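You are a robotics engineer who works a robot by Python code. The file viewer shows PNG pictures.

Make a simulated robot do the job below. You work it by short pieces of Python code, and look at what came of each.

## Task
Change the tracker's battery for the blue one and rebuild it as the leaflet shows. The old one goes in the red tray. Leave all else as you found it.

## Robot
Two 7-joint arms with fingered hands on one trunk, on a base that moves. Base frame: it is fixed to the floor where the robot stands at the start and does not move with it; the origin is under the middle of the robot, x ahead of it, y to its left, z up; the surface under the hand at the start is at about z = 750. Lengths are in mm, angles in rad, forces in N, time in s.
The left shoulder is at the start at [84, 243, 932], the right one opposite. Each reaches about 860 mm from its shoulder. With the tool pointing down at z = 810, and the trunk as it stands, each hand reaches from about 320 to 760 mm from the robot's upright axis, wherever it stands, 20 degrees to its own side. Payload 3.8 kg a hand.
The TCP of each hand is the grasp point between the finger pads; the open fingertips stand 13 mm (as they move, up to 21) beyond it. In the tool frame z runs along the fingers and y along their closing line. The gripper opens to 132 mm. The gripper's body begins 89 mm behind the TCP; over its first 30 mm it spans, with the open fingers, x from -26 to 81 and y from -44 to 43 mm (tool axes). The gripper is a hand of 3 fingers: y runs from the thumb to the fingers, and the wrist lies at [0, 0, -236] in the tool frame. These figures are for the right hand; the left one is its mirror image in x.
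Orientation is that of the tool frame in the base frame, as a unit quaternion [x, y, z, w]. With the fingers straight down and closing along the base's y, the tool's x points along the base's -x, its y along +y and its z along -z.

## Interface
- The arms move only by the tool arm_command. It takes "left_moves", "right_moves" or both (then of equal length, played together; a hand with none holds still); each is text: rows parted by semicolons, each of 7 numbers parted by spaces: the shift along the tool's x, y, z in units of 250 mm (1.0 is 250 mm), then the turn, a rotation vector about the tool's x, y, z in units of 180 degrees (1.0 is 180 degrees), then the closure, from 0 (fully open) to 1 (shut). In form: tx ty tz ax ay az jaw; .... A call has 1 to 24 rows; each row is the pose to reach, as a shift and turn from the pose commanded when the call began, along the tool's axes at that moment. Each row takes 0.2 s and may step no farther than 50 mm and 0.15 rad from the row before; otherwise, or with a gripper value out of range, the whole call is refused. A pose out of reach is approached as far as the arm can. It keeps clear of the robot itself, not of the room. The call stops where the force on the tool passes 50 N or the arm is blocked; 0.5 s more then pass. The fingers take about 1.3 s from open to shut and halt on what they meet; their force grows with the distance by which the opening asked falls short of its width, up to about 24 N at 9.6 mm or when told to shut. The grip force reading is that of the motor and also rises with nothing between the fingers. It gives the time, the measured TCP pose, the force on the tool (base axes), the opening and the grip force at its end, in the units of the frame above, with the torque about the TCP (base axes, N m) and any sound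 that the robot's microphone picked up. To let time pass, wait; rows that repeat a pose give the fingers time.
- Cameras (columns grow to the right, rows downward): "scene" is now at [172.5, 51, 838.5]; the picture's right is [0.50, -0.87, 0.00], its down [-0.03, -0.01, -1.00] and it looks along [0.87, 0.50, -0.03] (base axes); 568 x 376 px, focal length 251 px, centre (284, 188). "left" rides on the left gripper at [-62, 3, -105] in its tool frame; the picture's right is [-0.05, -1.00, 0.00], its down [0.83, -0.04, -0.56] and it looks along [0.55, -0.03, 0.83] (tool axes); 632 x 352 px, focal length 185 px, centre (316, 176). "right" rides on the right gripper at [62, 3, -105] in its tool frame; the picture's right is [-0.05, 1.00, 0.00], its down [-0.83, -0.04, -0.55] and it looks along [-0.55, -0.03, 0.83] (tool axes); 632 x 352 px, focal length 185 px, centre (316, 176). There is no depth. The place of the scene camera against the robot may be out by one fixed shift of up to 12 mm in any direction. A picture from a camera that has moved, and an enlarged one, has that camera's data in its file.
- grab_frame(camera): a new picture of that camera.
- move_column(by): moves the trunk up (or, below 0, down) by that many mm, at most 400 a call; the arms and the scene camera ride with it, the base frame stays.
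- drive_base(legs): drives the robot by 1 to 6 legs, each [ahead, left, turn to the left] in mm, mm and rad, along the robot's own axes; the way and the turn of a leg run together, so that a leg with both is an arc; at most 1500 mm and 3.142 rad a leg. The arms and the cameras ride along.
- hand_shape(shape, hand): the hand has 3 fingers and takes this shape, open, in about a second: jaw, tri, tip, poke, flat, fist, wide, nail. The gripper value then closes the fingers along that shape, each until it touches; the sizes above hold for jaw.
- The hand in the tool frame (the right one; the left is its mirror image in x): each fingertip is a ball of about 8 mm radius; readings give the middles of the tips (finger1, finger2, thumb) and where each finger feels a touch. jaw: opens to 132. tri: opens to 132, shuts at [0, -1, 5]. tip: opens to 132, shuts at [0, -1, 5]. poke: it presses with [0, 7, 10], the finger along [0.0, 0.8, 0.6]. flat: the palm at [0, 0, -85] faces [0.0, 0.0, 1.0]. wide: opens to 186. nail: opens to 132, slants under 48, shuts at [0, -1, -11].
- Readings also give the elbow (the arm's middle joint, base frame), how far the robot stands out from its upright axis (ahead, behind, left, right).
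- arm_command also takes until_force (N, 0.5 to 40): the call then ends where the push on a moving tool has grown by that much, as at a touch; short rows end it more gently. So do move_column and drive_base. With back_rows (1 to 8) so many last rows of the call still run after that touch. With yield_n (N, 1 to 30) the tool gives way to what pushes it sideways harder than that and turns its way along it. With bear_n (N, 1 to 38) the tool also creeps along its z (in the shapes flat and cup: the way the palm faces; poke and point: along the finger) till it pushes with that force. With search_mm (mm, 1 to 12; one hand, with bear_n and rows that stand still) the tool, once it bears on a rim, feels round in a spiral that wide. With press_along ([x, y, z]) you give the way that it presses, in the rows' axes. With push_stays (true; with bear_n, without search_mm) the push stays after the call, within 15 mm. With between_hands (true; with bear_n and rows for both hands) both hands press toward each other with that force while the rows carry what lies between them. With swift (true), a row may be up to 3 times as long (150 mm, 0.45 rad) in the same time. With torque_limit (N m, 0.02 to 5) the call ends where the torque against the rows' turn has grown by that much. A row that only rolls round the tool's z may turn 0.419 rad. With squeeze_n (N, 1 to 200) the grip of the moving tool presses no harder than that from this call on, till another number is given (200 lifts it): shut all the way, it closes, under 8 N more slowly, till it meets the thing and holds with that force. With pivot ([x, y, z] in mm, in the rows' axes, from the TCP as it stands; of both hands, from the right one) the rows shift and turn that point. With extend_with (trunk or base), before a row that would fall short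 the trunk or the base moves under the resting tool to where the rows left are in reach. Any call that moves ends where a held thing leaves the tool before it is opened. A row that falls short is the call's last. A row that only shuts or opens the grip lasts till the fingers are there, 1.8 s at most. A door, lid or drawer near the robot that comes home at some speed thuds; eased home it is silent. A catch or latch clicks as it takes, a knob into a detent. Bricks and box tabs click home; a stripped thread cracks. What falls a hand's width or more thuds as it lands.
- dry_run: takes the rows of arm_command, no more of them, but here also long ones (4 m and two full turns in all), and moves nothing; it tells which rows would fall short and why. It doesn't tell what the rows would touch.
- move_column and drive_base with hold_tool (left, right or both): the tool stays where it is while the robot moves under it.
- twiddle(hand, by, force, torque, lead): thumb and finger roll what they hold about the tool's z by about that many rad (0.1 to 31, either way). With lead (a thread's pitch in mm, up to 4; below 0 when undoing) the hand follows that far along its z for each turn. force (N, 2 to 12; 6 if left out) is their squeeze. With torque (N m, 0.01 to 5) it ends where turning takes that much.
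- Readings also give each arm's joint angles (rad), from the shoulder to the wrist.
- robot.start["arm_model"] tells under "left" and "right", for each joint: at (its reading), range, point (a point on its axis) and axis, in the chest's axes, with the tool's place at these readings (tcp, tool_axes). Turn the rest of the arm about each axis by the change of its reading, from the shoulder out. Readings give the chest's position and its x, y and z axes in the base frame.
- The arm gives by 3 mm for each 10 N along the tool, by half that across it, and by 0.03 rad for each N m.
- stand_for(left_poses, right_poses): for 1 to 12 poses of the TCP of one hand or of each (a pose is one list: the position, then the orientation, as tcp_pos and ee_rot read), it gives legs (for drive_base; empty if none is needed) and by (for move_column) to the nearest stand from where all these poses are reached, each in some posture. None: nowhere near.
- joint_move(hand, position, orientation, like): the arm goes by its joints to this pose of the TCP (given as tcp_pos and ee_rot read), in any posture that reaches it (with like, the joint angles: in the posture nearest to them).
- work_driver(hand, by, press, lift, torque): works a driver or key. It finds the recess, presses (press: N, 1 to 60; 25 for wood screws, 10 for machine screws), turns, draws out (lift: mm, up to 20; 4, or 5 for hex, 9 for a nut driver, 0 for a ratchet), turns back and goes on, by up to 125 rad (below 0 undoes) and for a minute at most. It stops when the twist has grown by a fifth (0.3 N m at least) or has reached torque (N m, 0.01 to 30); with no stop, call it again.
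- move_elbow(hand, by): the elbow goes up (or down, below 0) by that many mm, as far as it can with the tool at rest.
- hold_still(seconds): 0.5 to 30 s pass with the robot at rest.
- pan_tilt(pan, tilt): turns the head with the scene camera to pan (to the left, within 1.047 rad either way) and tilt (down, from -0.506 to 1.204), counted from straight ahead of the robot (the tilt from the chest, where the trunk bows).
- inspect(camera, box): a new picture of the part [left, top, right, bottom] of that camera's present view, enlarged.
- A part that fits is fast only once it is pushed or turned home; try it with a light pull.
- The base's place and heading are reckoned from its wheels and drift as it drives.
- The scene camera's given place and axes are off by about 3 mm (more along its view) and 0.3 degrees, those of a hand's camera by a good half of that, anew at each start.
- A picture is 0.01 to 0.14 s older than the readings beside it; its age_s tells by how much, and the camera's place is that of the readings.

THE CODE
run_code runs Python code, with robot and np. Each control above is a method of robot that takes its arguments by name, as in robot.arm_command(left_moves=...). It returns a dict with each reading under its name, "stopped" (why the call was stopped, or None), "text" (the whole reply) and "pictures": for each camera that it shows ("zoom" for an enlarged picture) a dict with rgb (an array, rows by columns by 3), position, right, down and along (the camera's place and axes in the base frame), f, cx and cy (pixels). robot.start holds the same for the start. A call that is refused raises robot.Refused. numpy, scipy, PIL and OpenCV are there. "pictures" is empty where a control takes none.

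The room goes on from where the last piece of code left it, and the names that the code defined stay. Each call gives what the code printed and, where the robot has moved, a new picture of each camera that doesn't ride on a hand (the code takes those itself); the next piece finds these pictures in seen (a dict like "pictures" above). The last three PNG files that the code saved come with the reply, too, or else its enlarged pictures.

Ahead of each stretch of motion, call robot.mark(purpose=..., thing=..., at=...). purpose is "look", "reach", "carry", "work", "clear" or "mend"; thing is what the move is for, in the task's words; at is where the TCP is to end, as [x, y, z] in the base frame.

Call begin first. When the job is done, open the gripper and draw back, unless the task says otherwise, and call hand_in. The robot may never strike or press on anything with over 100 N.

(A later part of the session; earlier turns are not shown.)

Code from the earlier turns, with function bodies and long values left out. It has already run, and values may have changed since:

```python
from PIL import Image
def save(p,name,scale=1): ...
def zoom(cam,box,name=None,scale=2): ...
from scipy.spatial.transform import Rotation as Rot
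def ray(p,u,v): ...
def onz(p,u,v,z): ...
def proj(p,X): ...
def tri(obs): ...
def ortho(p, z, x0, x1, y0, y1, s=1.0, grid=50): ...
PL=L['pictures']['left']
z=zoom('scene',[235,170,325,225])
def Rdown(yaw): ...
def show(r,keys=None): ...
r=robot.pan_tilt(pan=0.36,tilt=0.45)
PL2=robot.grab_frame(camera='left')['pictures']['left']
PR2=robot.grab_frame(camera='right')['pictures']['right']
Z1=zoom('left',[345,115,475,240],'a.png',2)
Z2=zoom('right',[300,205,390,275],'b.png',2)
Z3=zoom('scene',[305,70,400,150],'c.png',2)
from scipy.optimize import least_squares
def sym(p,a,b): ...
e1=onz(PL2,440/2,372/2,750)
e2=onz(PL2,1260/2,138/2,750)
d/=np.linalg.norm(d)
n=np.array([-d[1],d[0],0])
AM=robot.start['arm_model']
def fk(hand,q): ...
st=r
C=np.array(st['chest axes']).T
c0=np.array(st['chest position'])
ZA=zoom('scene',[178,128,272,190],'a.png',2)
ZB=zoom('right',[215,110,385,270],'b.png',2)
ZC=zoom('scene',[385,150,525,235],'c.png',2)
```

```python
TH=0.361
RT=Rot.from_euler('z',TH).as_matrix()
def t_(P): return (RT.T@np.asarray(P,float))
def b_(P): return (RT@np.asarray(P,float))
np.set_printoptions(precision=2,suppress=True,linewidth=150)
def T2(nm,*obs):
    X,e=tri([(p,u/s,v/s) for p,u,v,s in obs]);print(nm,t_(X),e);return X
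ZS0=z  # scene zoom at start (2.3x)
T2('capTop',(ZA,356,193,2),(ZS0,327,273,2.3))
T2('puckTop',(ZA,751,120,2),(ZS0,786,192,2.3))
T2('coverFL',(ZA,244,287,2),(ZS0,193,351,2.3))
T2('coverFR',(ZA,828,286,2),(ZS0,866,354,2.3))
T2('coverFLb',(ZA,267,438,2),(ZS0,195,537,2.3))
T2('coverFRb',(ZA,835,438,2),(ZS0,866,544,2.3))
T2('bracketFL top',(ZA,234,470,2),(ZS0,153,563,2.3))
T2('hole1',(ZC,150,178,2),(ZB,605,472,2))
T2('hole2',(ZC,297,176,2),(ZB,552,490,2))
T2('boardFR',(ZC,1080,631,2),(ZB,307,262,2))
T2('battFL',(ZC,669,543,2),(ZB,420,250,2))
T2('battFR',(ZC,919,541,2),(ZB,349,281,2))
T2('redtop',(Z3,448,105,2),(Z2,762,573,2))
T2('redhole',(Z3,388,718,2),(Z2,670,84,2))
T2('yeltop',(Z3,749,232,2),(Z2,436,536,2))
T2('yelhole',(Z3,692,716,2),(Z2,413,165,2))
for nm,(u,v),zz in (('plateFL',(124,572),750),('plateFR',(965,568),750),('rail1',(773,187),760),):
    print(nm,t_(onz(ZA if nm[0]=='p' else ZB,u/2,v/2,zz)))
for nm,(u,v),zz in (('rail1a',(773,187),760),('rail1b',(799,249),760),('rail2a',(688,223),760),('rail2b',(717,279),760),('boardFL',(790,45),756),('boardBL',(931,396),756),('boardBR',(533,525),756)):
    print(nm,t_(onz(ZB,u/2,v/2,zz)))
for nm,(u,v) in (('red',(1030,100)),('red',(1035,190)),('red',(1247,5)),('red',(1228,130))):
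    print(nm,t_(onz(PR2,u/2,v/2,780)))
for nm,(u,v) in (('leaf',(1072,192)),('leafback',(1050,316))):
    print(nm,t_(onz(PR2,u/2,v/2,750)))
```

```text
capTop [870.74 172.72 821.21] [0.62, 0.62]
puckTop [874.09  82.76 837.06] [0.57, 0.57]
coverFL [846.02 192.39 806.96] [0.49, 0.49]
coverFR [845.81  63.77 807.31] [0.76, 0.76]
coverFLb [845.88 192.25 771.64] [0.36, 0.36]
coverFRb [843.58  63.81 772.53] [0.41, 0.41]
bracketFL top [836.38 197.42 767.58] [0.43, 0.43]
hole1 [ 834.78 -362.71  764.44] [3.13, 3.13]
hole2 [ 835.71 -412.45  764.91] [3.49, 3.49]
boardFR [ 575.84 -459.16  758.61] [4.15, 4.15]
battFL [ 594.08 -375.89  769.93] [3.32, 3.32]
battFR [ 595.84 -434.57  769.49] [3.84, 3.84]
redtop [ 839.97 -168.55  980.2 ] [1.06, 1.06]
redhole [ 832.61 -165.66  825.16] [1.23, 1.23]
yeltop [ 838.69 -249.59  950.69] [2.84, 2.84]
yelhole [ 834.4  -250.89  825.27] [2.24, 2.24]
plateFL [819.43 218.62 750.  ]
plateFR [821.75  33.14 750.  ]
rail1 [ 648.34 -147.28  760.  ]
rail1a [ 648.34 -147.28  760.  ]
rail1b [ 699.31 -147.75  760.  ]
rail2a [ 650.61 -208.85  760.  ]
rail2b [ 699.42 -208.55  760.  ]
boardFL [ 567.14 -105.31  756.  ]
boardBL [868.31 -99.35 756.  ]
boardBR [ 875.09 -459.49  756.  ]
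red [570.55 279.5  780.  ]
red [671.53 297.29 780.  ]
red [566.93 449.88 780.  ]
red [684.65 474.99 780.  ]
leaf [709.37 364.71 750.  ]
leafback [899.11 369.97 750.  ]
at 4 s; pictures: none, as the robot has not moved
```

```python
def ik(hand,p,Rm,q0,w=0.0):
    rg=np.array(AM[hand]['range'])
    lo,hi=rg[:,0]+0.03,rg[:,1]-0.03
    def f(q):
        pp,RR,_=fk(hand,q)
        return np.r_[pp-p,300*Rot.from_matrix(RR@Rm.T).as_rotvec(),0.05*(q-q0)]
    s=least_squares(f,np.clip(q0,lo+1e-3,hi-1e-3),bounds=(lo,hi),max_nfev=100)
    return s.x,np.linalg.norm(s.fun[:6])
# max wrist reach
def chest_of(u0,v0,phi):
    Rz=Rot.from_euler('z',phi).as_matrix();return Rz@C,np.array([u0,v0,0])+Rz@c0
targets=dict(capL=[875,173,775],scrL=[875,173,1000],drv=[835,-166,1010],h1=[835,-363,945],h2=[835,-412,945],batt=[612,-405,765],red=[620,370,790])
q0=np.array(st['right_joint angles'])
for phi,u0,v0 in ((0.8,130,60),(0.8,150,60),(1.0,115,20)):
    Cc,cc=chest_of(u0,v0,phi);print('stand',phi,u0,v0,'shoulder',cc+Cc@np.array([23,-243,0]))
    for yaw in (np.pi/2,-np.pi/2,0):
        for nm,P in targets.items():
            q,e=ik('right',Cc.T@(np.array(P)-cc),Cc.T@Rdown(yaw).as_matrix(),q0+np.array([0,0,0,0,0,0,0]))
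            print(round(yaw,2),nm,q,round(e,1),(cc+Cc@fk('right',q)[2][3]).round(0))
```

```text
stand 0.8 130 60 shoulder [ 331.32  -81.79 1136.51]
1.57 capL [ 1.33  1.   -1.06  0.75  1.48 -1.36 -2.32] 0.0 [ 655.  -19. 1075.]
1.57 scrL [ 1.66  1.17 -1.02  0.87  1.5  -1.76 -2.27] 0.0 [ 664.  -31. 1181.]
1.57 drv [ 1.78  2.07 -1.61  1.4   1.88 -1.54 -2.65] 0.0 [ 559. -281. 1247.]
1.57 h1 [ 2.36  2.33 -2.15  1.19  1.58 -1.53 -2.97] 36.9 [ 514. -331. 1182.]
1.57 h2 [ 2.26  2.36 -2.11  1.19  1.58 -1.47 -2.97] 63.7 [ 502. -338. 1188.]
1.57 batt [ 0.55  2.09 -2.01  1.72  0.43  0.39 -1.22] 0.0 [ 553. -279. 1266.]
1.57 red [ 1.38  0.68 -1.02  1.31  1.23 -1.55 -1.49] 0.0 [ 618.   71. 1042.]
-1.57 capL [ 1.26  0.96 -0.84  0.75  1.31 -1.43  0.81] 0.0 [ 651.  -19. 1059.]
-1.57 scrL [ 1.56  1.11 -0.75  0.86  1.3  -1.86  0.85] 0.0 [ 664.  -24. 1159.]
-1.57 drv [ 1.01  2.11 -1.02  1.39  2.08 -1.42  0.44] 0.0 [ 556. -268. 1278.]
-1.57 h1 [ 1.41  2.09 -1.89  0.96  2.33 -1.28 -0.19] 0.0 [ 554. -286. 1248.]
-1.57 h2 [ 1.39  1.98 -2.13  0.68  2.61 -1.32 -0.44] 0.0 [ 575. -273. 1230.]
-1.57 batt [ 0.28  2.08 -1.78  1.72  0.57  0.42  1.82] 0.0 [ 562. -270. 1264.]
-1.57 red [ 1.25  0.56 -0.73  1.3   0.99 -1.72  1.57] 0.0 [595.  73. 997.]
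0 capL [ 1.28  0.97 -0.89  0.75  1.35 -1.42 -0.76] 0.0 [ 652.  -20. 1063.]
0 scrL [ 1.59  1.13 -0.84  0.86  1.37 -1.83 -0.71] 0.0 [ 664.  -27. 1166.]
0 drv [ 1.73  2.07 -1.57  1.4   1.9  -1.53 -1.08] 0.0 [ 559. -281. 1249.]
0 h1 [ 1.81  2.12 -2.11  0.94  2.14 -1.34 -1.71] 0.0 [ 548. -297. 1234.]
0 h2 [ 1.45  1.98 -2.17  0.67  2.6  -1.32 -2.01] 0.0 [ 574. -273. 1229.]
0 batt [ 0.46  2.08 -1.93  1.72  0.48  0.4   0.31] 0.0 [ 556. -276. 1265.]
0 red [ 1.34  0.65 -0.93  1.31  1.16 -1.61  0.06] 0.0 [ 612.   71. 1028.]
stand 0.8 150 60 shoulder [ 351.32  -81.79 1136.51]
1.57 capL [ 1.29  1.06 -1.06  0.93  1.48 -1.36 -2.21] 0.0 [ 678.  -42. 1077.]
1.57 scrL [ 1.61  1.22 -0.99  1.02  1.53 -1.77 -2.17] 0.0 [ 685.  -50. 1178.]
1.57 drv [ 1.84  2.13 -1.65  1.5   1.86 -1.55 -2.6 ] 0.0 [ 565. -295. 1245.]
1.57 h1 [ 2.32  2.38 -2.1   1.25  1.58 -1.55 -2.97] 30.1 [ 520. -340. 1180.]
1.57 h2 [ 2.22  2.41 -2.07  1.25  1.58 -1.49 -2.97] 57.6 [ 508. -346. 1187.]
1.57 batt [ 0.56  2.1  -2.06  1.77  0.54  0.37 -1.36] 0.0 [ 570. -279. 1269.]
1.57 red [ 1.39  0.68 -1.06  1.37  1.24 -1.54 -1.42] 0.0 [ 638.   72. 1044.]
-1.57 capL [ 1.17  0.99 -0.74  0.93  1.25 -1.48  0.9 ] 0.0 [ 670.  -42. 1047.]
-1.57 scrL [ 1.5   1.15 -0.71  1.02  1.34 -1.88  0.95] 0.0 [ 686.  -42. 1151.]
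-1.57 drv [ 1.12  2.16 -1.13  1.5   2.08 -1.39  0.47] 0.0 [ 560. -278. 1285.]
-1.57 h1 [ 1.59  2.19 -1.95  1.09  2.18 -1.28 -0.11] 0.0 [ 549. -306. 1250.]
-1.57 h2 [ 1.8   2.14 -2.21  0.84  2.24 -1.34 -0.3 ] 0.0 [ 561. -303. 1232.]
-1.57 batt [ 0.32  2.09 -1.85  1.78  0.69  0.4   1.68] 0.0 [ 579. -271. 1267.]
-1.57 red [ 1.22  0.54 -0.72  1.36  0.97 -1.75  1.62] 0.0 [610.  74. 989.]
0 capL [ 1.18  0.99 -0.76  0.93  1.26 -1.47 -0.67] 0.0 [ 671.  -42. 1049.]
0 scrL [ 1.52  1.17 -0.77  1.02  1.38 -1.86 -0.61] 0.0 [ 686.  -45. 1157.]
0 drv [ 1.74  2.13 -1.57  1.51  1.89 -1.52 -1.04] 0.0 [ 564. -293. 1251.]
0 h1 [ 1.9   2.22 -2.08  1.08  2.   -1.37 -1.63] 0.0 [ 543. -317. 1229.]
0 h2 [ 1.88  2.15 -2.23  0.84  2.18 -1.36 -1.86] 0.0 [ 559. -306. 1228.]
0 batt [ 0.49  2.1  -2.    1.77  0.59  0.38  0.18] 0.0 [ 573. -277. 1269.]
0 red [ 1.34  0.65 -0.97  1.37  1.17 -1.6   0.13] 0.0 [ 632.   71. 1029.]
stand 1.0 115 20 shoulder [ 340.47  -78.97 1136.51]
1.57 capL [ 1.16  1.19 -0.96  0.82  1.53 -1.34 -2.29] 0.0 [ 663.  -26. 1080.]
1.57 scrL [ 1.54  1.39 -0.99  0.92  1.56 -1.74 -2.25] 0.0 [ 669.  -37. 1185.]
1.57 drv [ 1.99  2.3  -1.77  1.42  1.79 -1.61 -2.63] 0.0 [ 562. -286. 1228.]
1.57 h1 [ 2.17  2.53 -1.99  1.21  1.58 -1.54 -2.97] 37.4 [ 515. -330. 1179.]
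1.57 h2 [ 2.07  2.54 -2.01  1.19  1.62 -1.45 -2.97] 64.7 [ 507. -333. 1193.]
1.57 batt [ 0.68  2.03 -2.43  1.72  0.96  0.54 -1.64] 0.0 [ 599. -237. 1248.]
1.57 red [ 1.35  0.9  -1.07  1.35  1.34 -1.46 -1.43] 0.0 [ 632.   74. 1065.]
-1.57 capL [ 1.05  1.12 -0.63  0.81  1.29 -1.45  0.84] 0.0 [ 657.  -27. 1054.]
-1.57 scrL [ 1.41  1.33 -0.69  0.91  1.38 -1.84  0.88] 0.0 [ 670.  -32. 1162.]
-1.57 drv [ 1.06  2.3  -1.33  1.42  2.25 -1.3   0.36] 0.0 [ 554. -247. 1309.]
-1.57 h1 [ 1.89  2.35 -2.14  0.95  2.03 -1.38 -0.12] 0.0 [ 546. -301. 1224.]
-1.57 h2 [ 2.19  2.33 -2.26  0.64  1.88 -1.5  -0.31] 0.0 [ 560. -294. 1194.]
-1.57 batt [ 0.42  2.01 -2.2   1.73  1.03  0.56  1.47] 0.0 [ 604. -231. 1245.]
-1.57 red [ 1.17  0.76 -0.69  1.34  1.07 -1.68  1.62] 0.0 [ 609.   72. 1007.]
0 capL [ 1.08  1.14 -0.72  0.82  1.36 -1.42 -0.73] 0.0 [ 659.  -27. 1061.]
0 scrL [ 1.5   1.38 -0.91  0.92  1.52 -1.77 -0.68] 0.0 [ 669.  -36. 1179.]
0 drv [ 1.9   2.29 -1.73  1.42  1.83 -1.58 -1.07] 0.0 [ 560. -284. 1237.]
0 h1 [ 2.06  2.39 -2.11  0.95  1.85 -1.46 -1.66] 0.0 [ 542. -308. 1205.]
0 h2 [ 2.35  2.38 -2.14  0.63  1.62 -1.58 -1.87] 0.0 [ 559. -297. 1176.]
0 batt [ 0.63  2.02 -2.39  1.72  0.97  0.54 -0.07] 0.0 [ 600. -236. 1248.]
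0 red [ 1.26  0.85 -0.89  1.34  1.22 -1.56  0.11] 0.0 [ 624.   71. 1038.]
at 4 s; pictures: none, as the robot has not moved
```

```python
for nm,(u,v) in dict(wall1=(600,540),wall2=(700,520),pole1=(548,507),pole2=(570,535),pole3=(714,473),dustpan=(470,525),cab=(262,425),shelf=(1000,412),shelf2=(1060,200)).items():
    print(nm,t_(onz(PL2,u/2,v/2,0)))
print('corner',t_(onz(PL2,205/2,432/2,750)))
for phi,u0,v0 in ((0.8,125,50),(0.75,130,65)):
    Cc,cc=chest_of(u0,v0,phi);print('stand',phi,u0,v0,'shoulder',cc+Cc@np.array([23,-243,0]))
    for nm,P in targets.items():
        q,e=ik('right',Cc.T@(np.array(P)-cc),Cc.T@Rdown(-np.pi/2).as_matrix(),q0)
        print(nm,q,round(e,1))
```

```text
wall1 [-1506.88  1045.18     0.  ]
wall2 [-1488.7   431.3     0. ]
pole1 [-1107.71  1200.36     0.  ]
pole2 [-1401.17  1194.75     0.  ]
pole3 [-1104.53   277.9      0.  ]
dustpan [-1127.2   1699.84     0.  ]
cab [-136.78 2167.99    0.  ]
shelf [-1083.59 -1014.65     0.  ]
shelf2 [-139.52 -993.56    0.  ]
corner [ 276.9  1065.87  750.  ]
stand 0.8 125 50 shoulder [ 326.32  -91.79 1136.51]
capL [ 1.31  0.91 -0.87  0.65  1.32 -1.42  0.76] 0.0
scrL [ 1.61  1.08 -0.8   0.77  1.3  -1.84  0.82] 0.0
drv [ 0.17  1.53  0.57  1.32  1.41 -1.98  0.55] 0.0
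h1 [ 1.18  2.07 -1.71  0.97  2.4  -1.26 -0.19] 0.0
h2 [ 1.41  1.98 -2.09  0.7   2.56 -1.32 -0.4 ] 0.0
batt [ 0.22  2.09 -1.7   1.74  0.55  0.4   1.86] 0.0
red [ 1.29  0.56 -0.78  1.24  1.03 -1.68  1.56] 0.0
stand 0.75 130 65 shoulder [ 323.98  -86.67 1136.51]
capL [ 1.34  0.88 -0.92  0.65  1.33 -1.42  0.76] 0.0
scrL [ 1.64  1.05 -0.84  0.78  1.33 -1.83  0.82] 0.0
drv [ 1.08  2.02 -0.98  1.36  1.99 -1.49  0.47] 0.0
h1 [-0.26  1.54  0.71  0.89  1.48 -1.69 -0.02] 0.0
h2 [ 0.56  1.93 -1.27  0.65  2.61 -1.35 -0.41] 0.0
batt [ 1.49  2.3  -2.53  1.67  2.34 -0.48 -0.26] 0.0
red [ 1.29  0.52 -0.77  1.25  1.   -1.71  1.55] 0.0
at 4 s; pictures: none, as the robot has not moved
```

```python
robot.mark(purpose='reach',thing='tracker',at=b_([420,440,1131]).round().tolist())
phi=0.8; dv=Rot.from_euler('z',-phi).apply([122,68,0])
r=robot.drive_base(legs=[[0,0,phi+TH],[float(dv[0]),float(dv[1]),0]]); show(r)
r=robot.pan_tilt(pan=-1.0,tilt=0.40)
PS3=robot.grab_frame(camera='scene')['pictures']['scene']; PL3=robot.grab_frame(camera='left')['pictures']['left']; PR3=robot.grab_frame(camera='right')['pictures']['right']
save(PS3,'s.png',2.3);save(PL3,'l.png',2);save(PR3,'r.png',2)
print({k:v for k,v in PS3.items() if k!='rgb'})
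```

```text
t: 9.2
left_tcp_pos: [-96.2, 561.1, 1112.8]
left_ee_rot: [-0.537, 0.844, -0.001, 0.001]
left_wrist_force: [-0.4, 0.4, 0.1]
left_ft_torque: [-0.03, -0.02, -0.01]
left_grip_width: 131.6
left_finger_force: 0.0
left_shape: jaw
left_fingertips: [[-12.2, 74.7, 4.4], [11.4, 74.0, 5.5], [0.3, -74.8, 4.4]]
left_joint angles: [0.319, 2.037, 0.412, 1.998, -0.983, 1.721, -0.908]
left_elbow: [-345.4, 406.1, 1290.7]
right_tcp_pos: [240.9, 558.5, 1132.9]
right_ee_rot: [-0.538, 0.843, -0.001, 0.002]
right_wrist_force: [0.4, -1.2, -0.2]
right_ft_torque: [0.01, 0.01, 0.01]
right_grip_width: 131.8
right_finger_force: 0.0
right_shape: jaw
right_fingertips: [[12.1, 74.7, 5.0], [-12.1, 74.4, 4.9], [0.2, -74.9, 3.3]]
right_joint angles: [2.091, 0.407, -0.918, 1.166, 1.635, -2.009, -0.302]
right_elbow: [422.1, 355.5, 1239.9]
trunk travel left (down, up): [-439.0, 42.0]
robot x, y, heading: [86.8, 98.7, 1.135]
stands out: [524.0, 280.0, 602.0, 302.0]
chest position: [96.1, 114.3, 1143.1]
chest axes: [[0.4024, 0.8653, -0.2989], [-0.9068, 0.4216, -0.0002], [0.1258, 0.2711, 0.9543]]
head pan, tilt: [0.361, 0.449]
{'position': array([ 235.2,  220.6, 1015.2]), 'right': array([ 0.23, -0.97,  0.  ]), 'down': array([-0.38, -0.09, -0.92]), 'along': array([ 0.9 ,  0.22, -0.39]), 'f': 251.2, 'cx': 284.0, 'cy': 188.0, 'age_s': 0.05}
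at 11 s; pictures: scene, s.png, l.png, r.png
```

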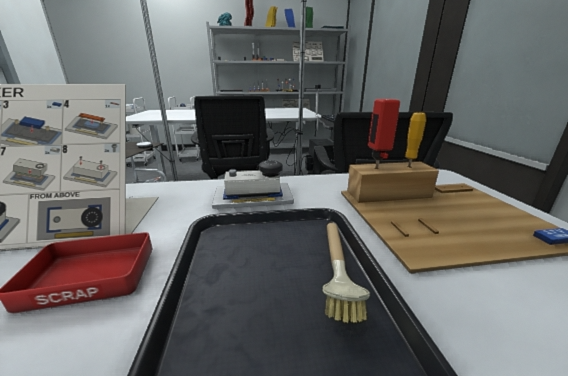

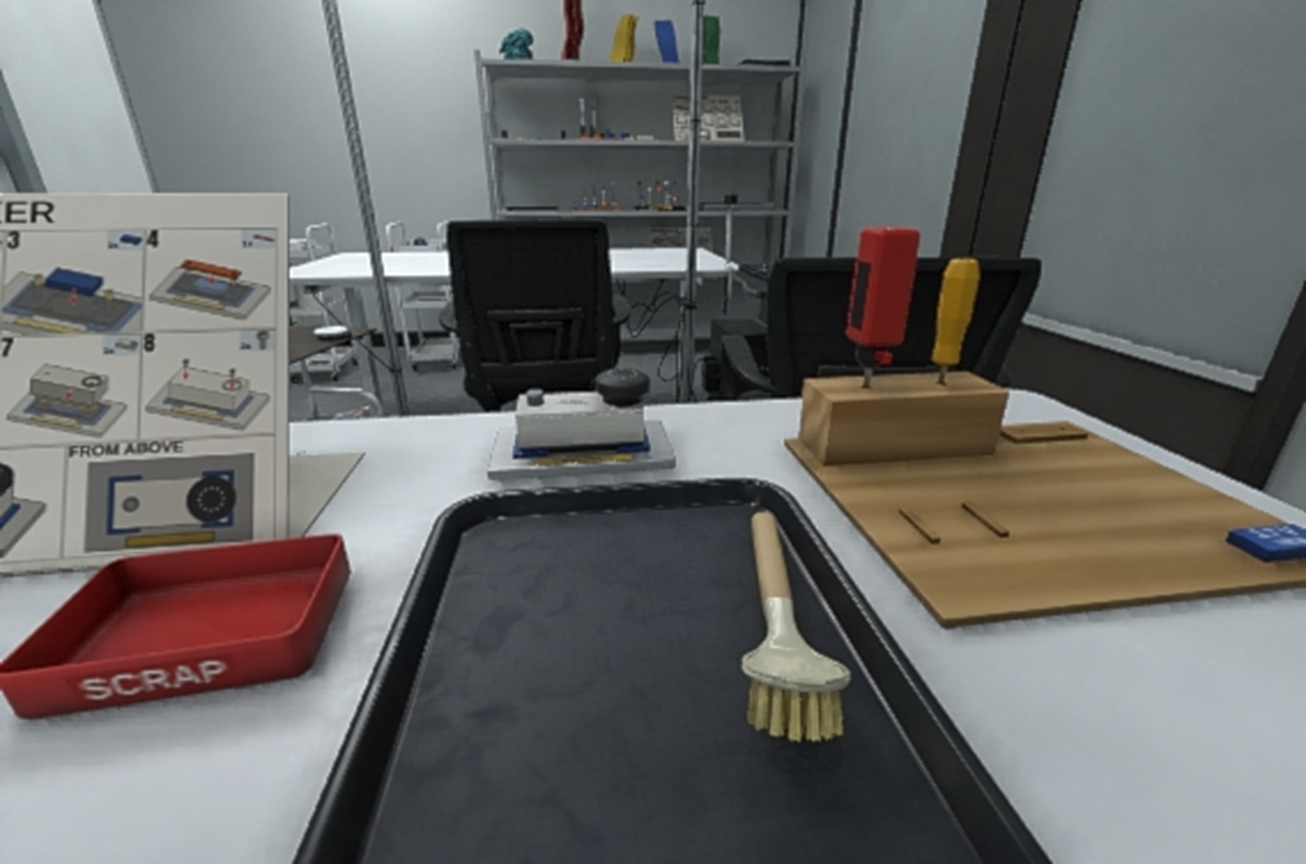

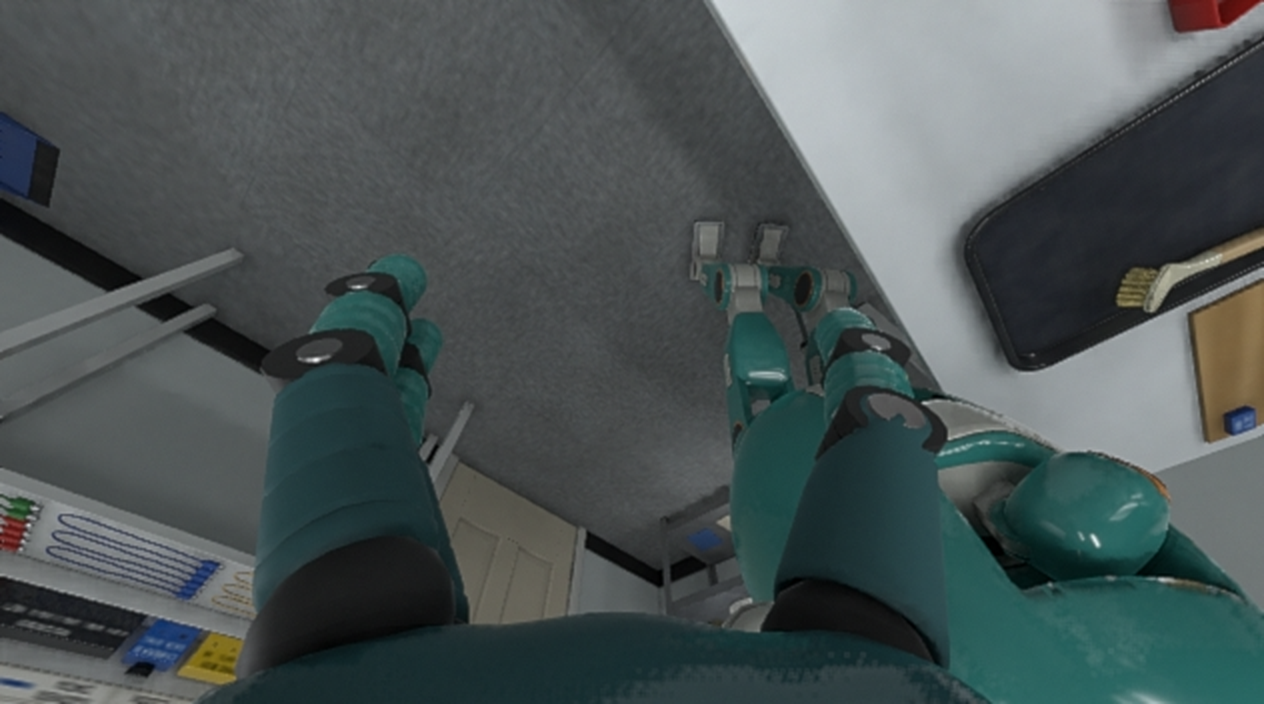

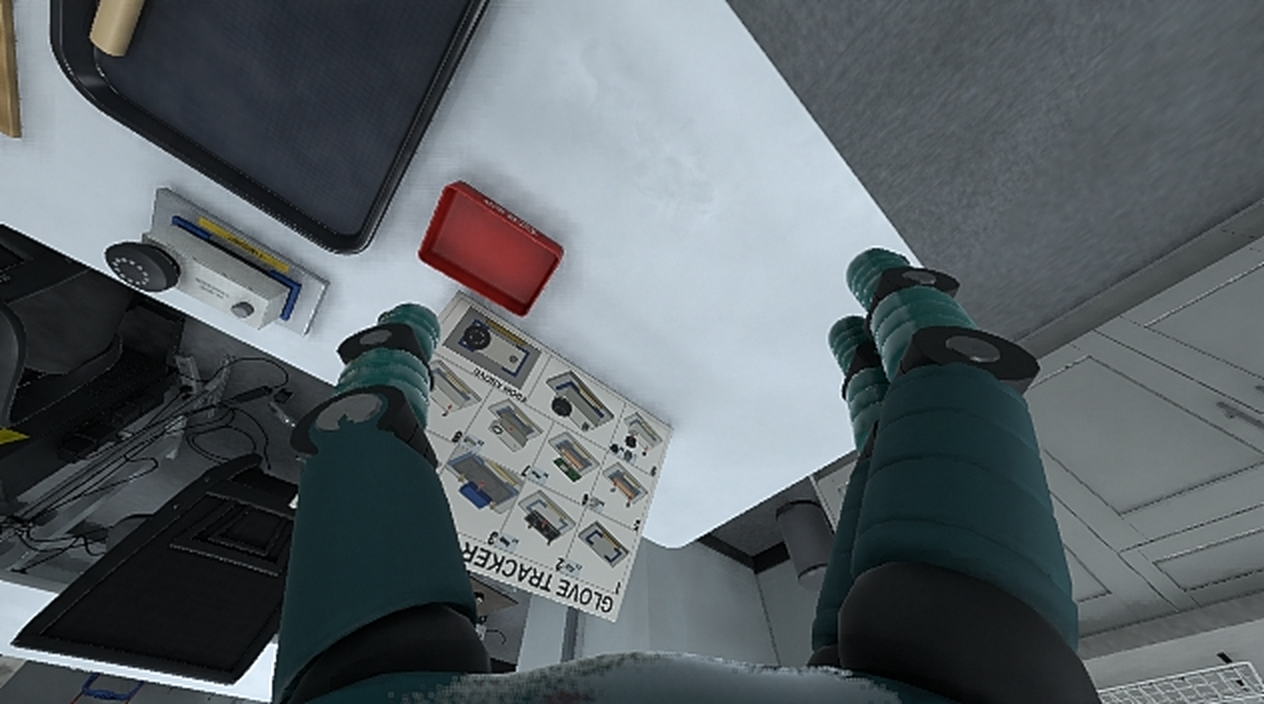

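```python
def zoomr(cam,box,name,scale=2,rot=0):
    z=robot.inspect(camera=cam,box=box)['pictures']['zoom']
    im=Image.fromarray(z['rgb']);im=im.resize((int(im.width*scale),int(im.height*scale)),Image.LANCZOS)
    if rot: im=im.rotate(rot,expand=True,resample=Image.BICUBIC)
    im.save(name);return z
zoomr('right',[235,200,345,290],'a.png',2,180)
zoomr('scene',[20,185,130,250],'b.png',2)
ZD=zoomr('right',[45,88,170,172],'c.png',2)
```

```text
at 11 s; pictures: a.png, b.png, c.png
```

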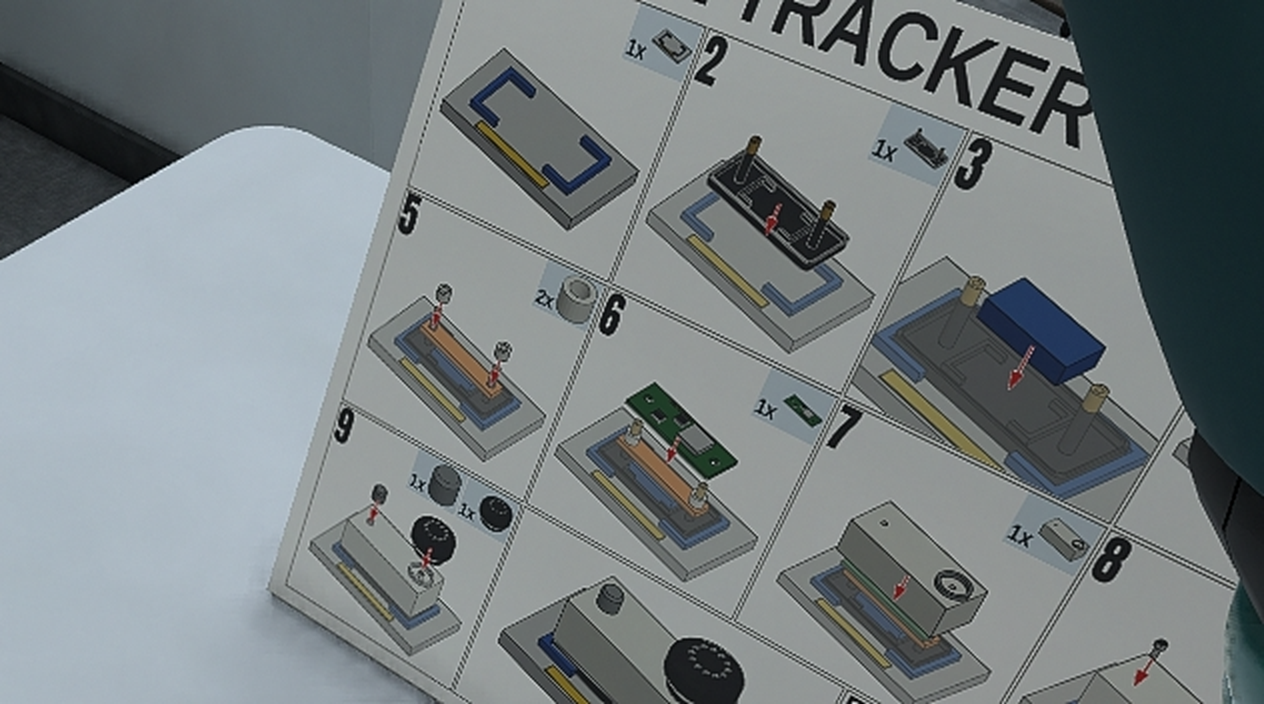

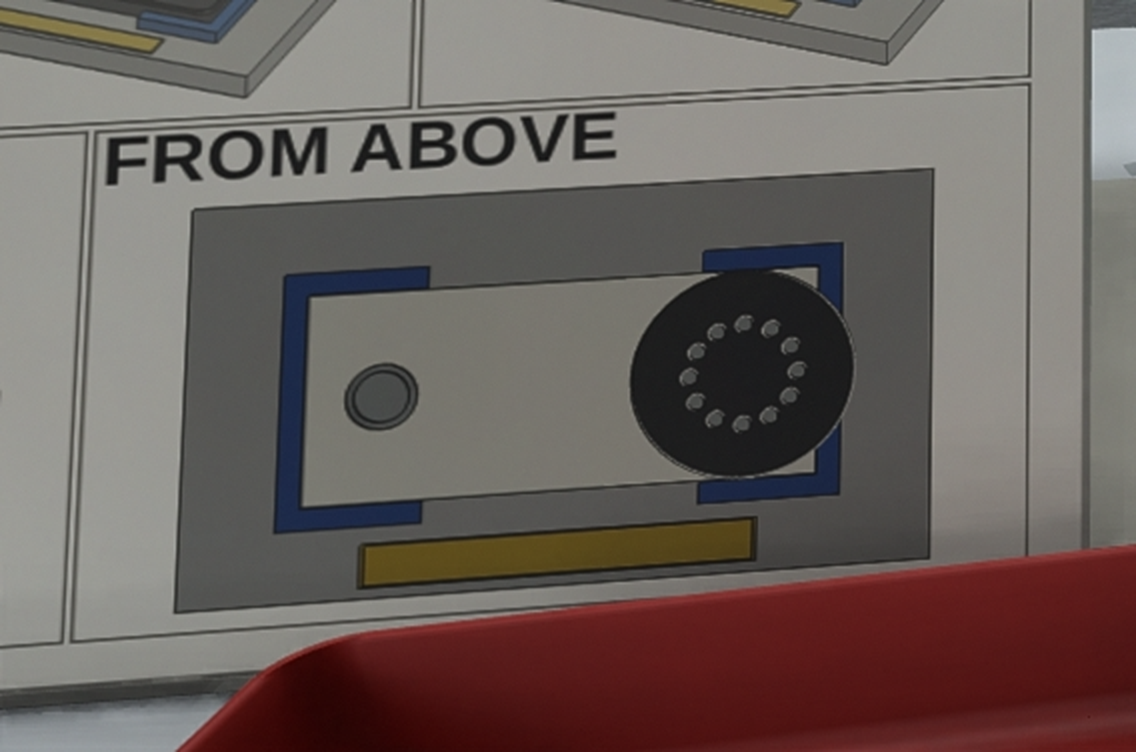

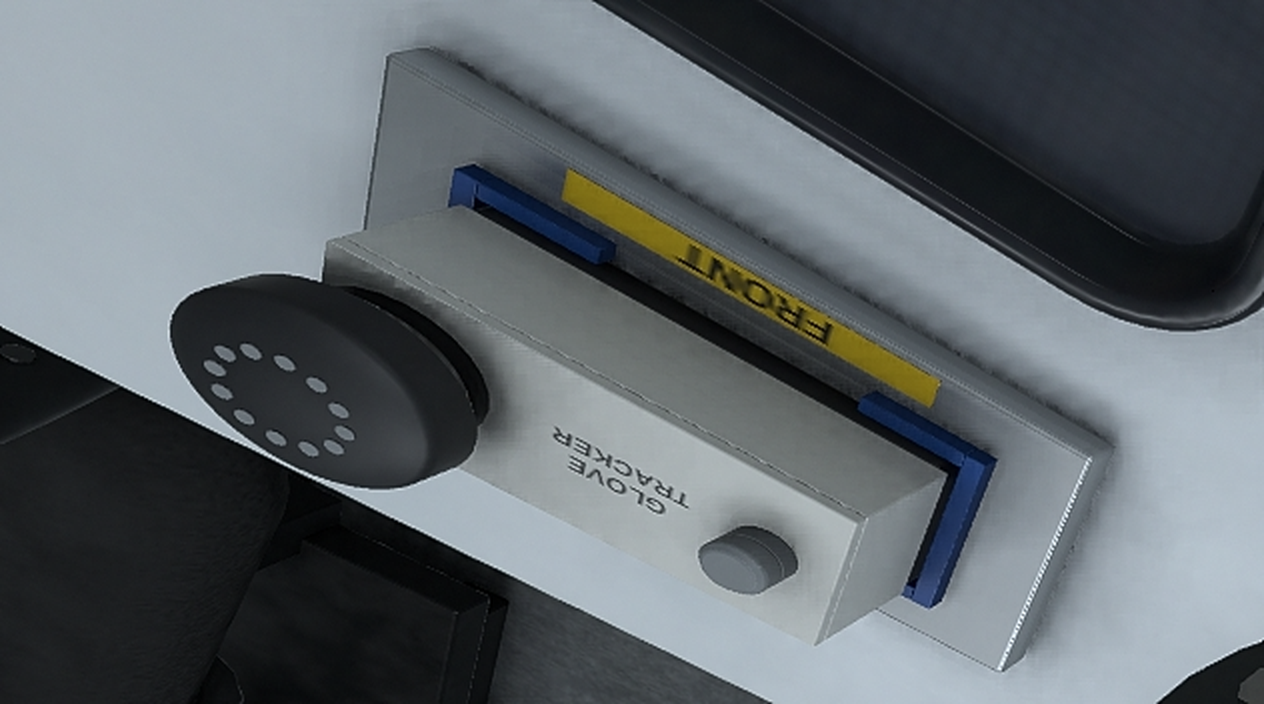

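```python
ZE=zoomr('scene',[205,150,300,213],'a.png',2)
ZF=zoomr('scene',[335,92,455,205],'b.png',2)
ZG=zoomr('left',[380,110,510,230],'c.png',2)
e1=t_(onz(PL3,715/2,2/2,750));e2=t_(onz(PL3,935/2,375/2,750));print(e1,e2)
```

```text
[260.71 612.75 750.  ] [262.47  20.48 750.  ]
at 11 s; pictures: a.png, b.png, c.png
```

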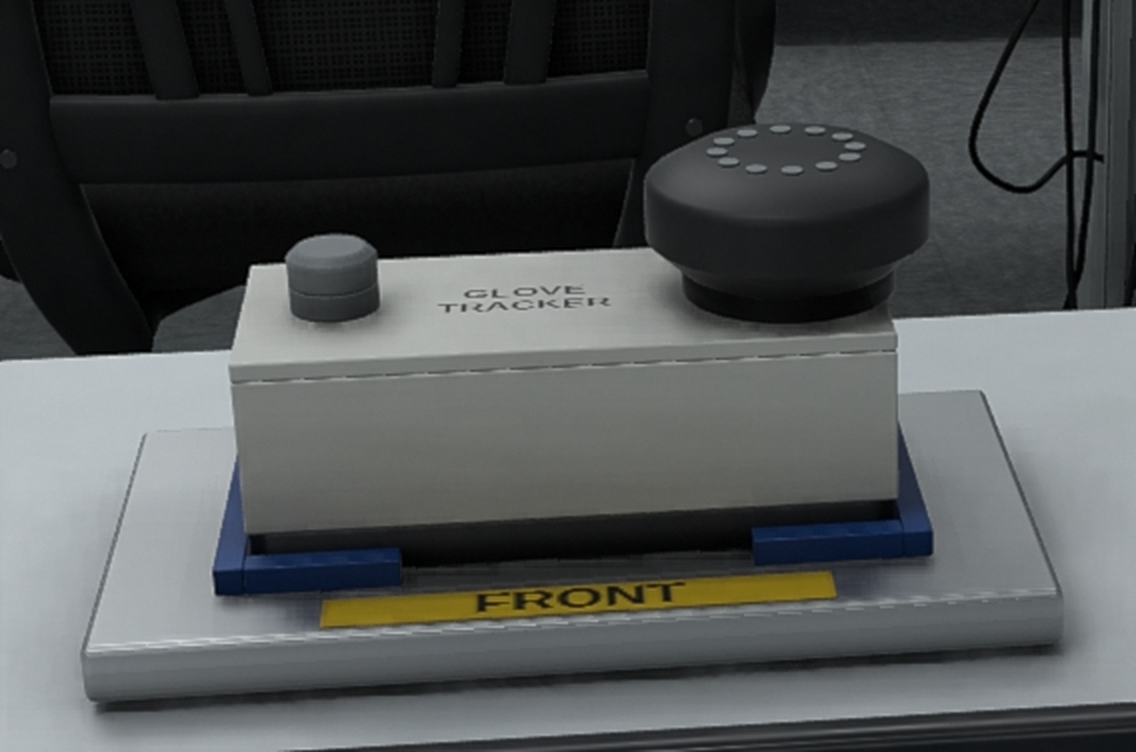

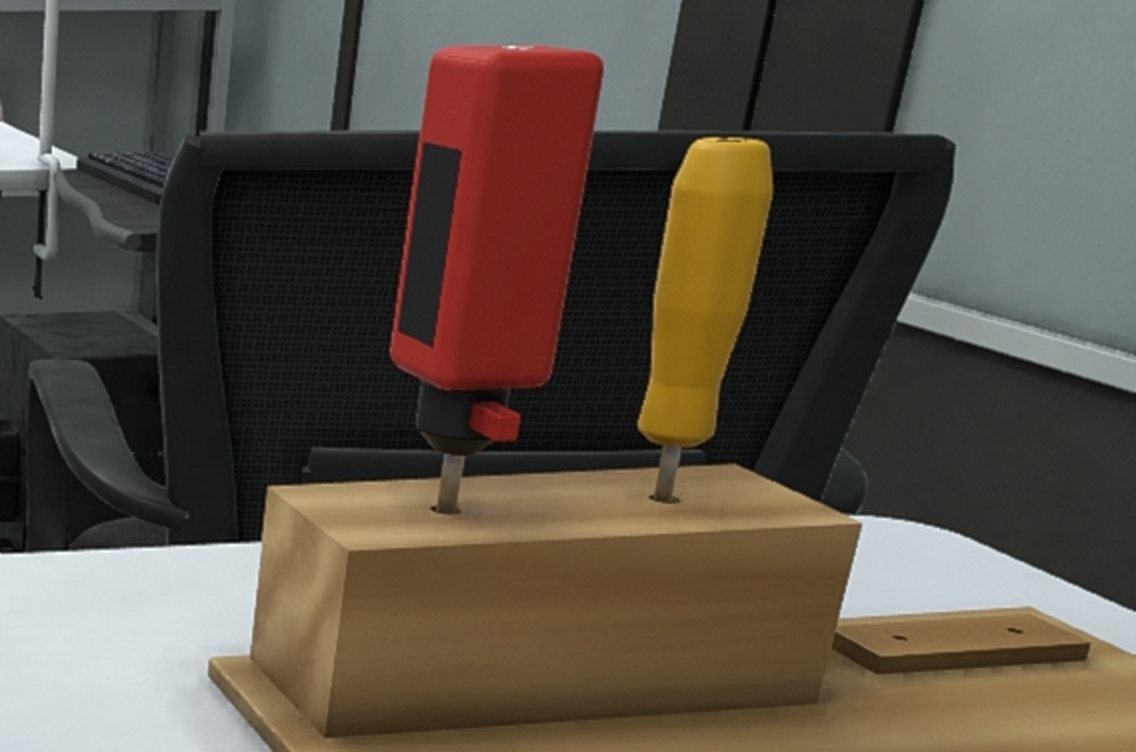

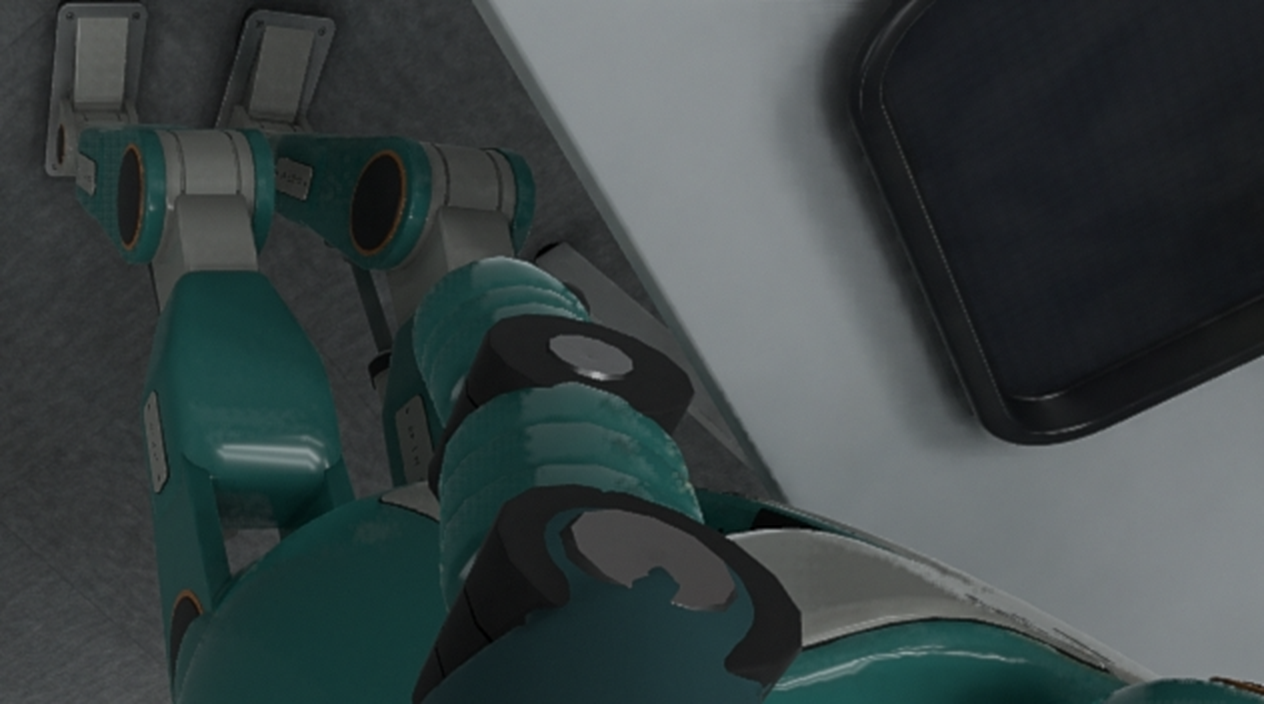

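```python
T2('capTop',(ZE,332,245,2),(ZD,732,568,2))
T2('puckTop',(ZE,786,149,2),(ZD,280,400,2))
T2('coverFL',(ZE,229,366,2),(ZD,865,519,2))
T2('coverFR',(ZE,896,334,2),(ZD,327,241,2))
T2('coverBL',(ZE,250,266,2),(ZD,817,646,2))
T2('coverFLb',(ZE,246,535,2),(ZD,948,472,2))
T2('brFL',(ZE,213,570,2),(ZD,984,462,2))
T2('brFR',(ZE,932,530,2),(ZD,455,169,2))
T2('plateBL',(ZE,145,434,2),(ZD,1001,670,2))

S={'r':None}
LOG=[]
def upd(r):
    S['r']=r
    if 'right_fingertips' in r: LOG.append((r.get('right_shape'),S.get('jaw'),r['right_grip_width'],r['right_fingertips']))
    return r
upd(r); S['jaw']=0.0
def pose():
    r=S['r'];return t_(r['right_tcp_pos']),Rot.from_matrix(RT.T)*Rot.from_quat(r['right_ee_rot'])
R0=Rdown(-np.pi/2)
def Ry(yaw=0.0): return Rot.from_euler('z',yaw)*R0
def tilt(Rm=None):
    Rm=pose()[1] if Rm is None else Rm
    return (Rm*R0.inv()).as_rotvec()
def brief(r=None):
    r=r or S['r'];p,Rm=pose()
    print('t',r['t'],'P',p,'rot',(tilt()*1000).round(0),'F',t_(r['right_wrist_force']).round(1),'T',t_(r['right_ft_torque']).round(2),'w',r['right_grip_width'],'gf',r['right_finger_force'],'stop',r['stopped'])
    known=('t:','left_','right_tcp','right_ee','right_wrist_force:','right_ft_torque:','right_grip_w','right_finger_force','right_shape','right_elbow','trunk','robot x','stands','chest','head')
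    for l in r['text'].split('\n'):
        if not l.startswith(known): print('   ',l)
def rows_for(poses,base=None):
    p0,Rm0=base or pose();out=[]
    for p,Rm,j in poses:
        d=Rm0.inv().apply(np.asarray(p,float)-p0)/250;a=(Rm0.inv()*Rm).as_rotvec()/np.pi
        out.append(' '.join('%.5f'%x for x in (*d,*a,j)))
    return '; '.join(out)
def plan(wps,Rm=None,jaw=None,step=45,astep=0.14,blend=25,nmin=1,ease=True,jaw_by=0.8):
    # smooth path through the waypoints, with rounded corners and eased ends
    p0,Rm0=pose();Rm=Rm0 if Rm is None else Rm;j0=S['jaw'];jaw=j0 if jaw is None else jaw
    P=[p0]+[np.asarray(w,float) for w in wps];dense=[P[0]]
    for i in range(1,len(P)-1):
        a,b,c=P[i-1],P[i],P[i+1];la,lb=np.linalg.norm(b-a),np.linalg.norm(c-b)
        k=min(blend,la/2,lb/2)
        if k<1e-3: continue
        s,e=b+(a-b)*k/la,b+(c-b)*k/lb
        for t in np.linspace(0,1,9): dense.append((1-t)**2*s+2*t*(1-t)*b+t*t*e)
    dense.append(P[-1]);dense=np.array(dense)
    s=np.r_[0,np.cumsum(np.linalg.norm(np.diff(dense,axis=0),axis=1))];Ltot=max(s[-1],1e-6)
    rv=(Rm0.inv()*Rm).as_rotvec();ang=np.linalg.norm(rv)
    n=nmin
    while True:
        w=np.ones(n)
        if ease and n>=3: w[0]=.45;w[-1]=.35
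        if ease and n>=6: w[1]=.85;w[-2]=.7
        w/=w.sum()
        if w.max()*Ltot<=step and w.max()*ang<=astep: break
        n+=1
    fr=np.cumsum(w);out=[]
    for f in fr:
        p=np.array([np.interp(f*Ltot,s,dense[:,k]) for k in range(3)])
        out.append((p,Rm0*Rot.from_rotvec(rv*f),j0+(jaw-j0)*min(1,f/jaw_by)))
    return out
def run(poses,quiet=False,**kw):
    assert len(poses)<=24,len(poses)
    r=robot.arm_command(right_moves=rows_for(poses),**kw);S['jaw']=poses[-1][2];upd(r)
    if not quiet: brief()
    return r
def dry(poses):
    print(len(poses),robot.dry_run(right_moves=rows_for(poses))['text'])
def mark(purpose,thing,P): robot.mark(purpose=purpose,thing=thing,at=[float(x) for x in b_(P).round(1)])
pl=plan([[700,170,1030],[872,135,905]],R0,0.2,blend=120)
dry(pl)
```

```text
capTop [861.27 171.11 826.57] [2.29, 2.29]
puckTop [861.81  81.31 843.83] [4.03, 4.03]
coverFL [832.31 189.6  813.04] [1.82, 1.82]
coverFR [832.98  63.06 815.05] [3.96, 3.96]
coverBL [890.46 190.25 813.13] [2.59, 2.59]
coverFLb [832.41 189.17 778.88] [2.44, 2.44]
brFL [824.77 195.05 775.26] [2.26, 2.26]
brFR [825.22  57.36 776.74] [3.6, 3.6]
plateBL [914.05 218.81 767.39] [2.23, 2.23]
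19 every row is in reach
right fingertips at the last pose, as now bent (base frame): [[833.0, 472.0, 899.0], [842.0, 449.0, 899.0], [698.0, 408.0, 900.0]]
at 11 s; pictures: scene
```

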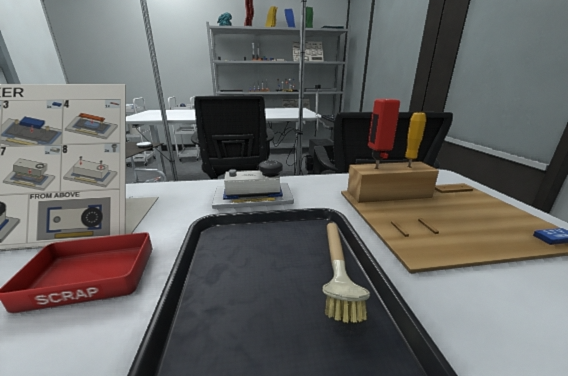

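```python
mark('reach','round puck on the tracker',[868,135,905])
pl=plan([[700,170,1030],[868,135,905]],R0,0.2,blend=120)
run(pl)
PICS={}
def snap(key,box=None,name=None,scale=2,rot=0,cam='right'):
    p=(robot.inspect(camera=cam,box=[int(b) for b in box])['pictures']['zoom'] if box is not None else robot.grab_frame(camera=cam)['pictures'][cam])
    p=dict(p);p['tcp']=np.array(S['r']['right_tcp_pos']);p['q']=np.array(S['r']['right_ee_rot']);p['cam']=cam
    PICS[key]=p
    if name: save(p,name,scale)
    return p
def look(key,P,half,name=None,cam='right',scale=2):
    # enlarged picture round the table point P, half mm to each side (in the picture's height)
    f=robot.grab_frame(camera=cam)['pictures'][cam];Pb=b_(P);c=proj(f,Pb)
    h=half*f['f']/((Pb-f['position'])@f['along']);H,W=f['rgb'].shape[:2]
    h=min(max(h,H/12),H/2);w=h*W/H
    cx=np.clip(c[0],w,W-w);cy=np.clip(c[1],h,H-h)
    return snap(key,[round(cx-w),round(cy-h),round(cx+w),round(cy+h)],name,scale,cam=cam)
snap('h0',None,'a.png');look('h0z',[865,128,805],60,'b.png')
```

```text
t 15.1 P [869.01 136.45 904.1 ] rot [-2.  6.  2.] F [ 0.7  0.6 -1.1] T [0.   0.   0.02] w 105.8 gf 0.1 stop None
    right_fingertips: [[12.0, 61.5, 4.5], [-12.5, 60.8, 5.1], [0.2, -62.3, 4.4]]
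    right_joint angles: [1.642, 1.241, -1.436, 0.962, 1.78, -1.442, 0.843]
    right joints allow a turn about the tool's z of: [2.094, -3.84]
at 15 s; pictures: scene, a.png, b.png
```

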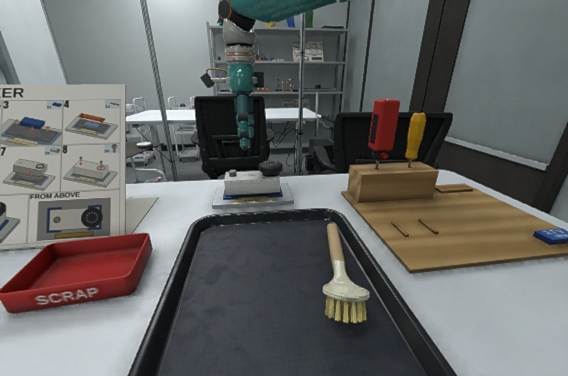

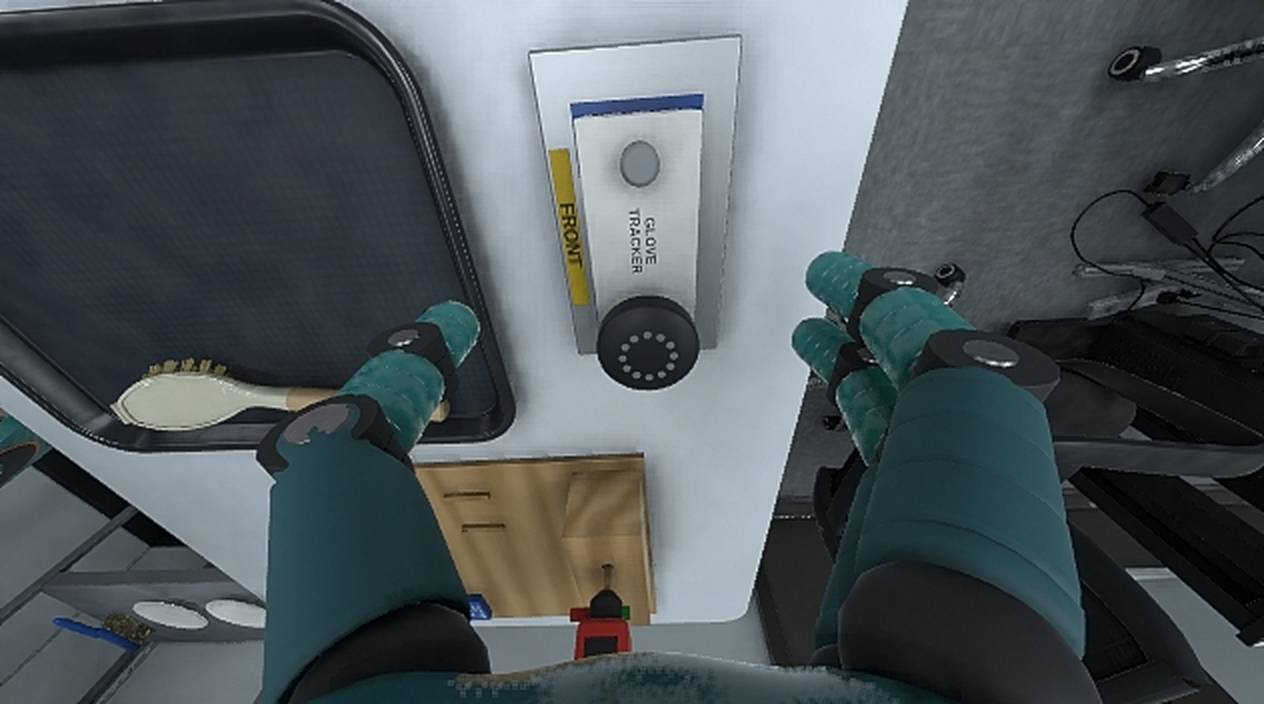

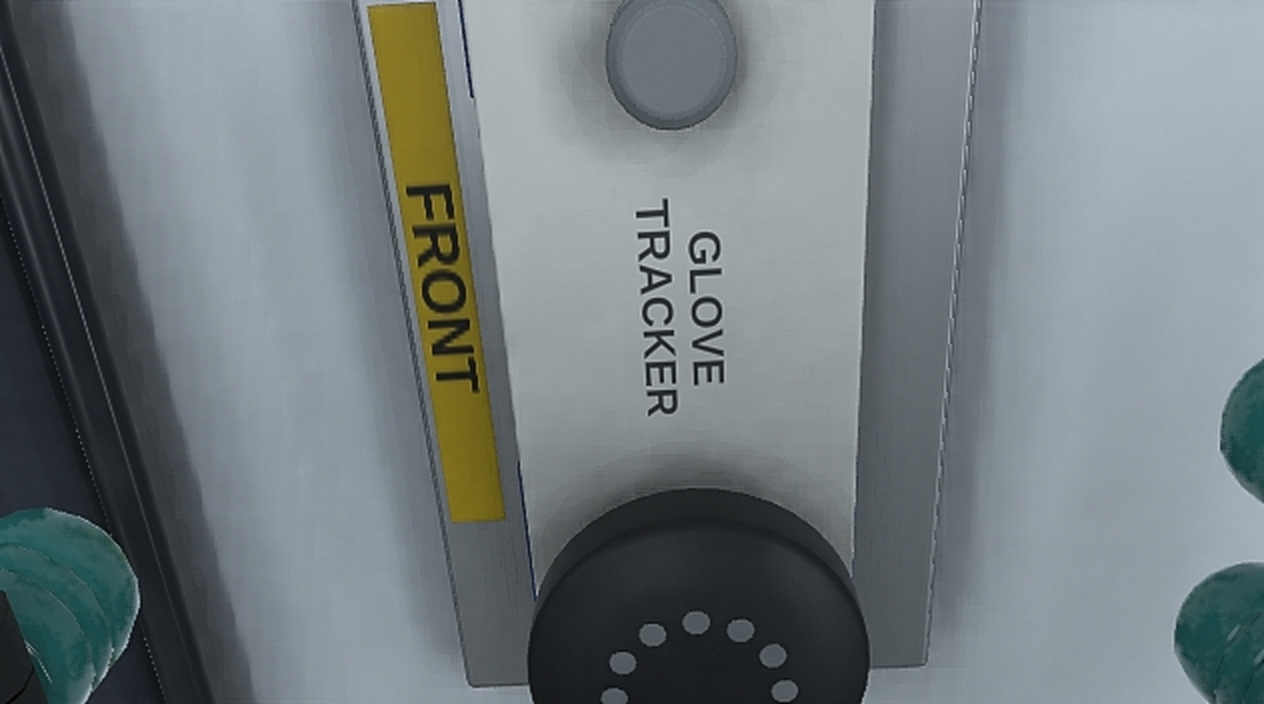

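```python
snap('h0a',[250,10,390,100],'a.png');snap('h0b',[260,130,385,200],'b.png');snap('h0c',[250,270,355,335],'c.png')
```

```text
at 15 s; pictures: a.png, b.png, c.png
```

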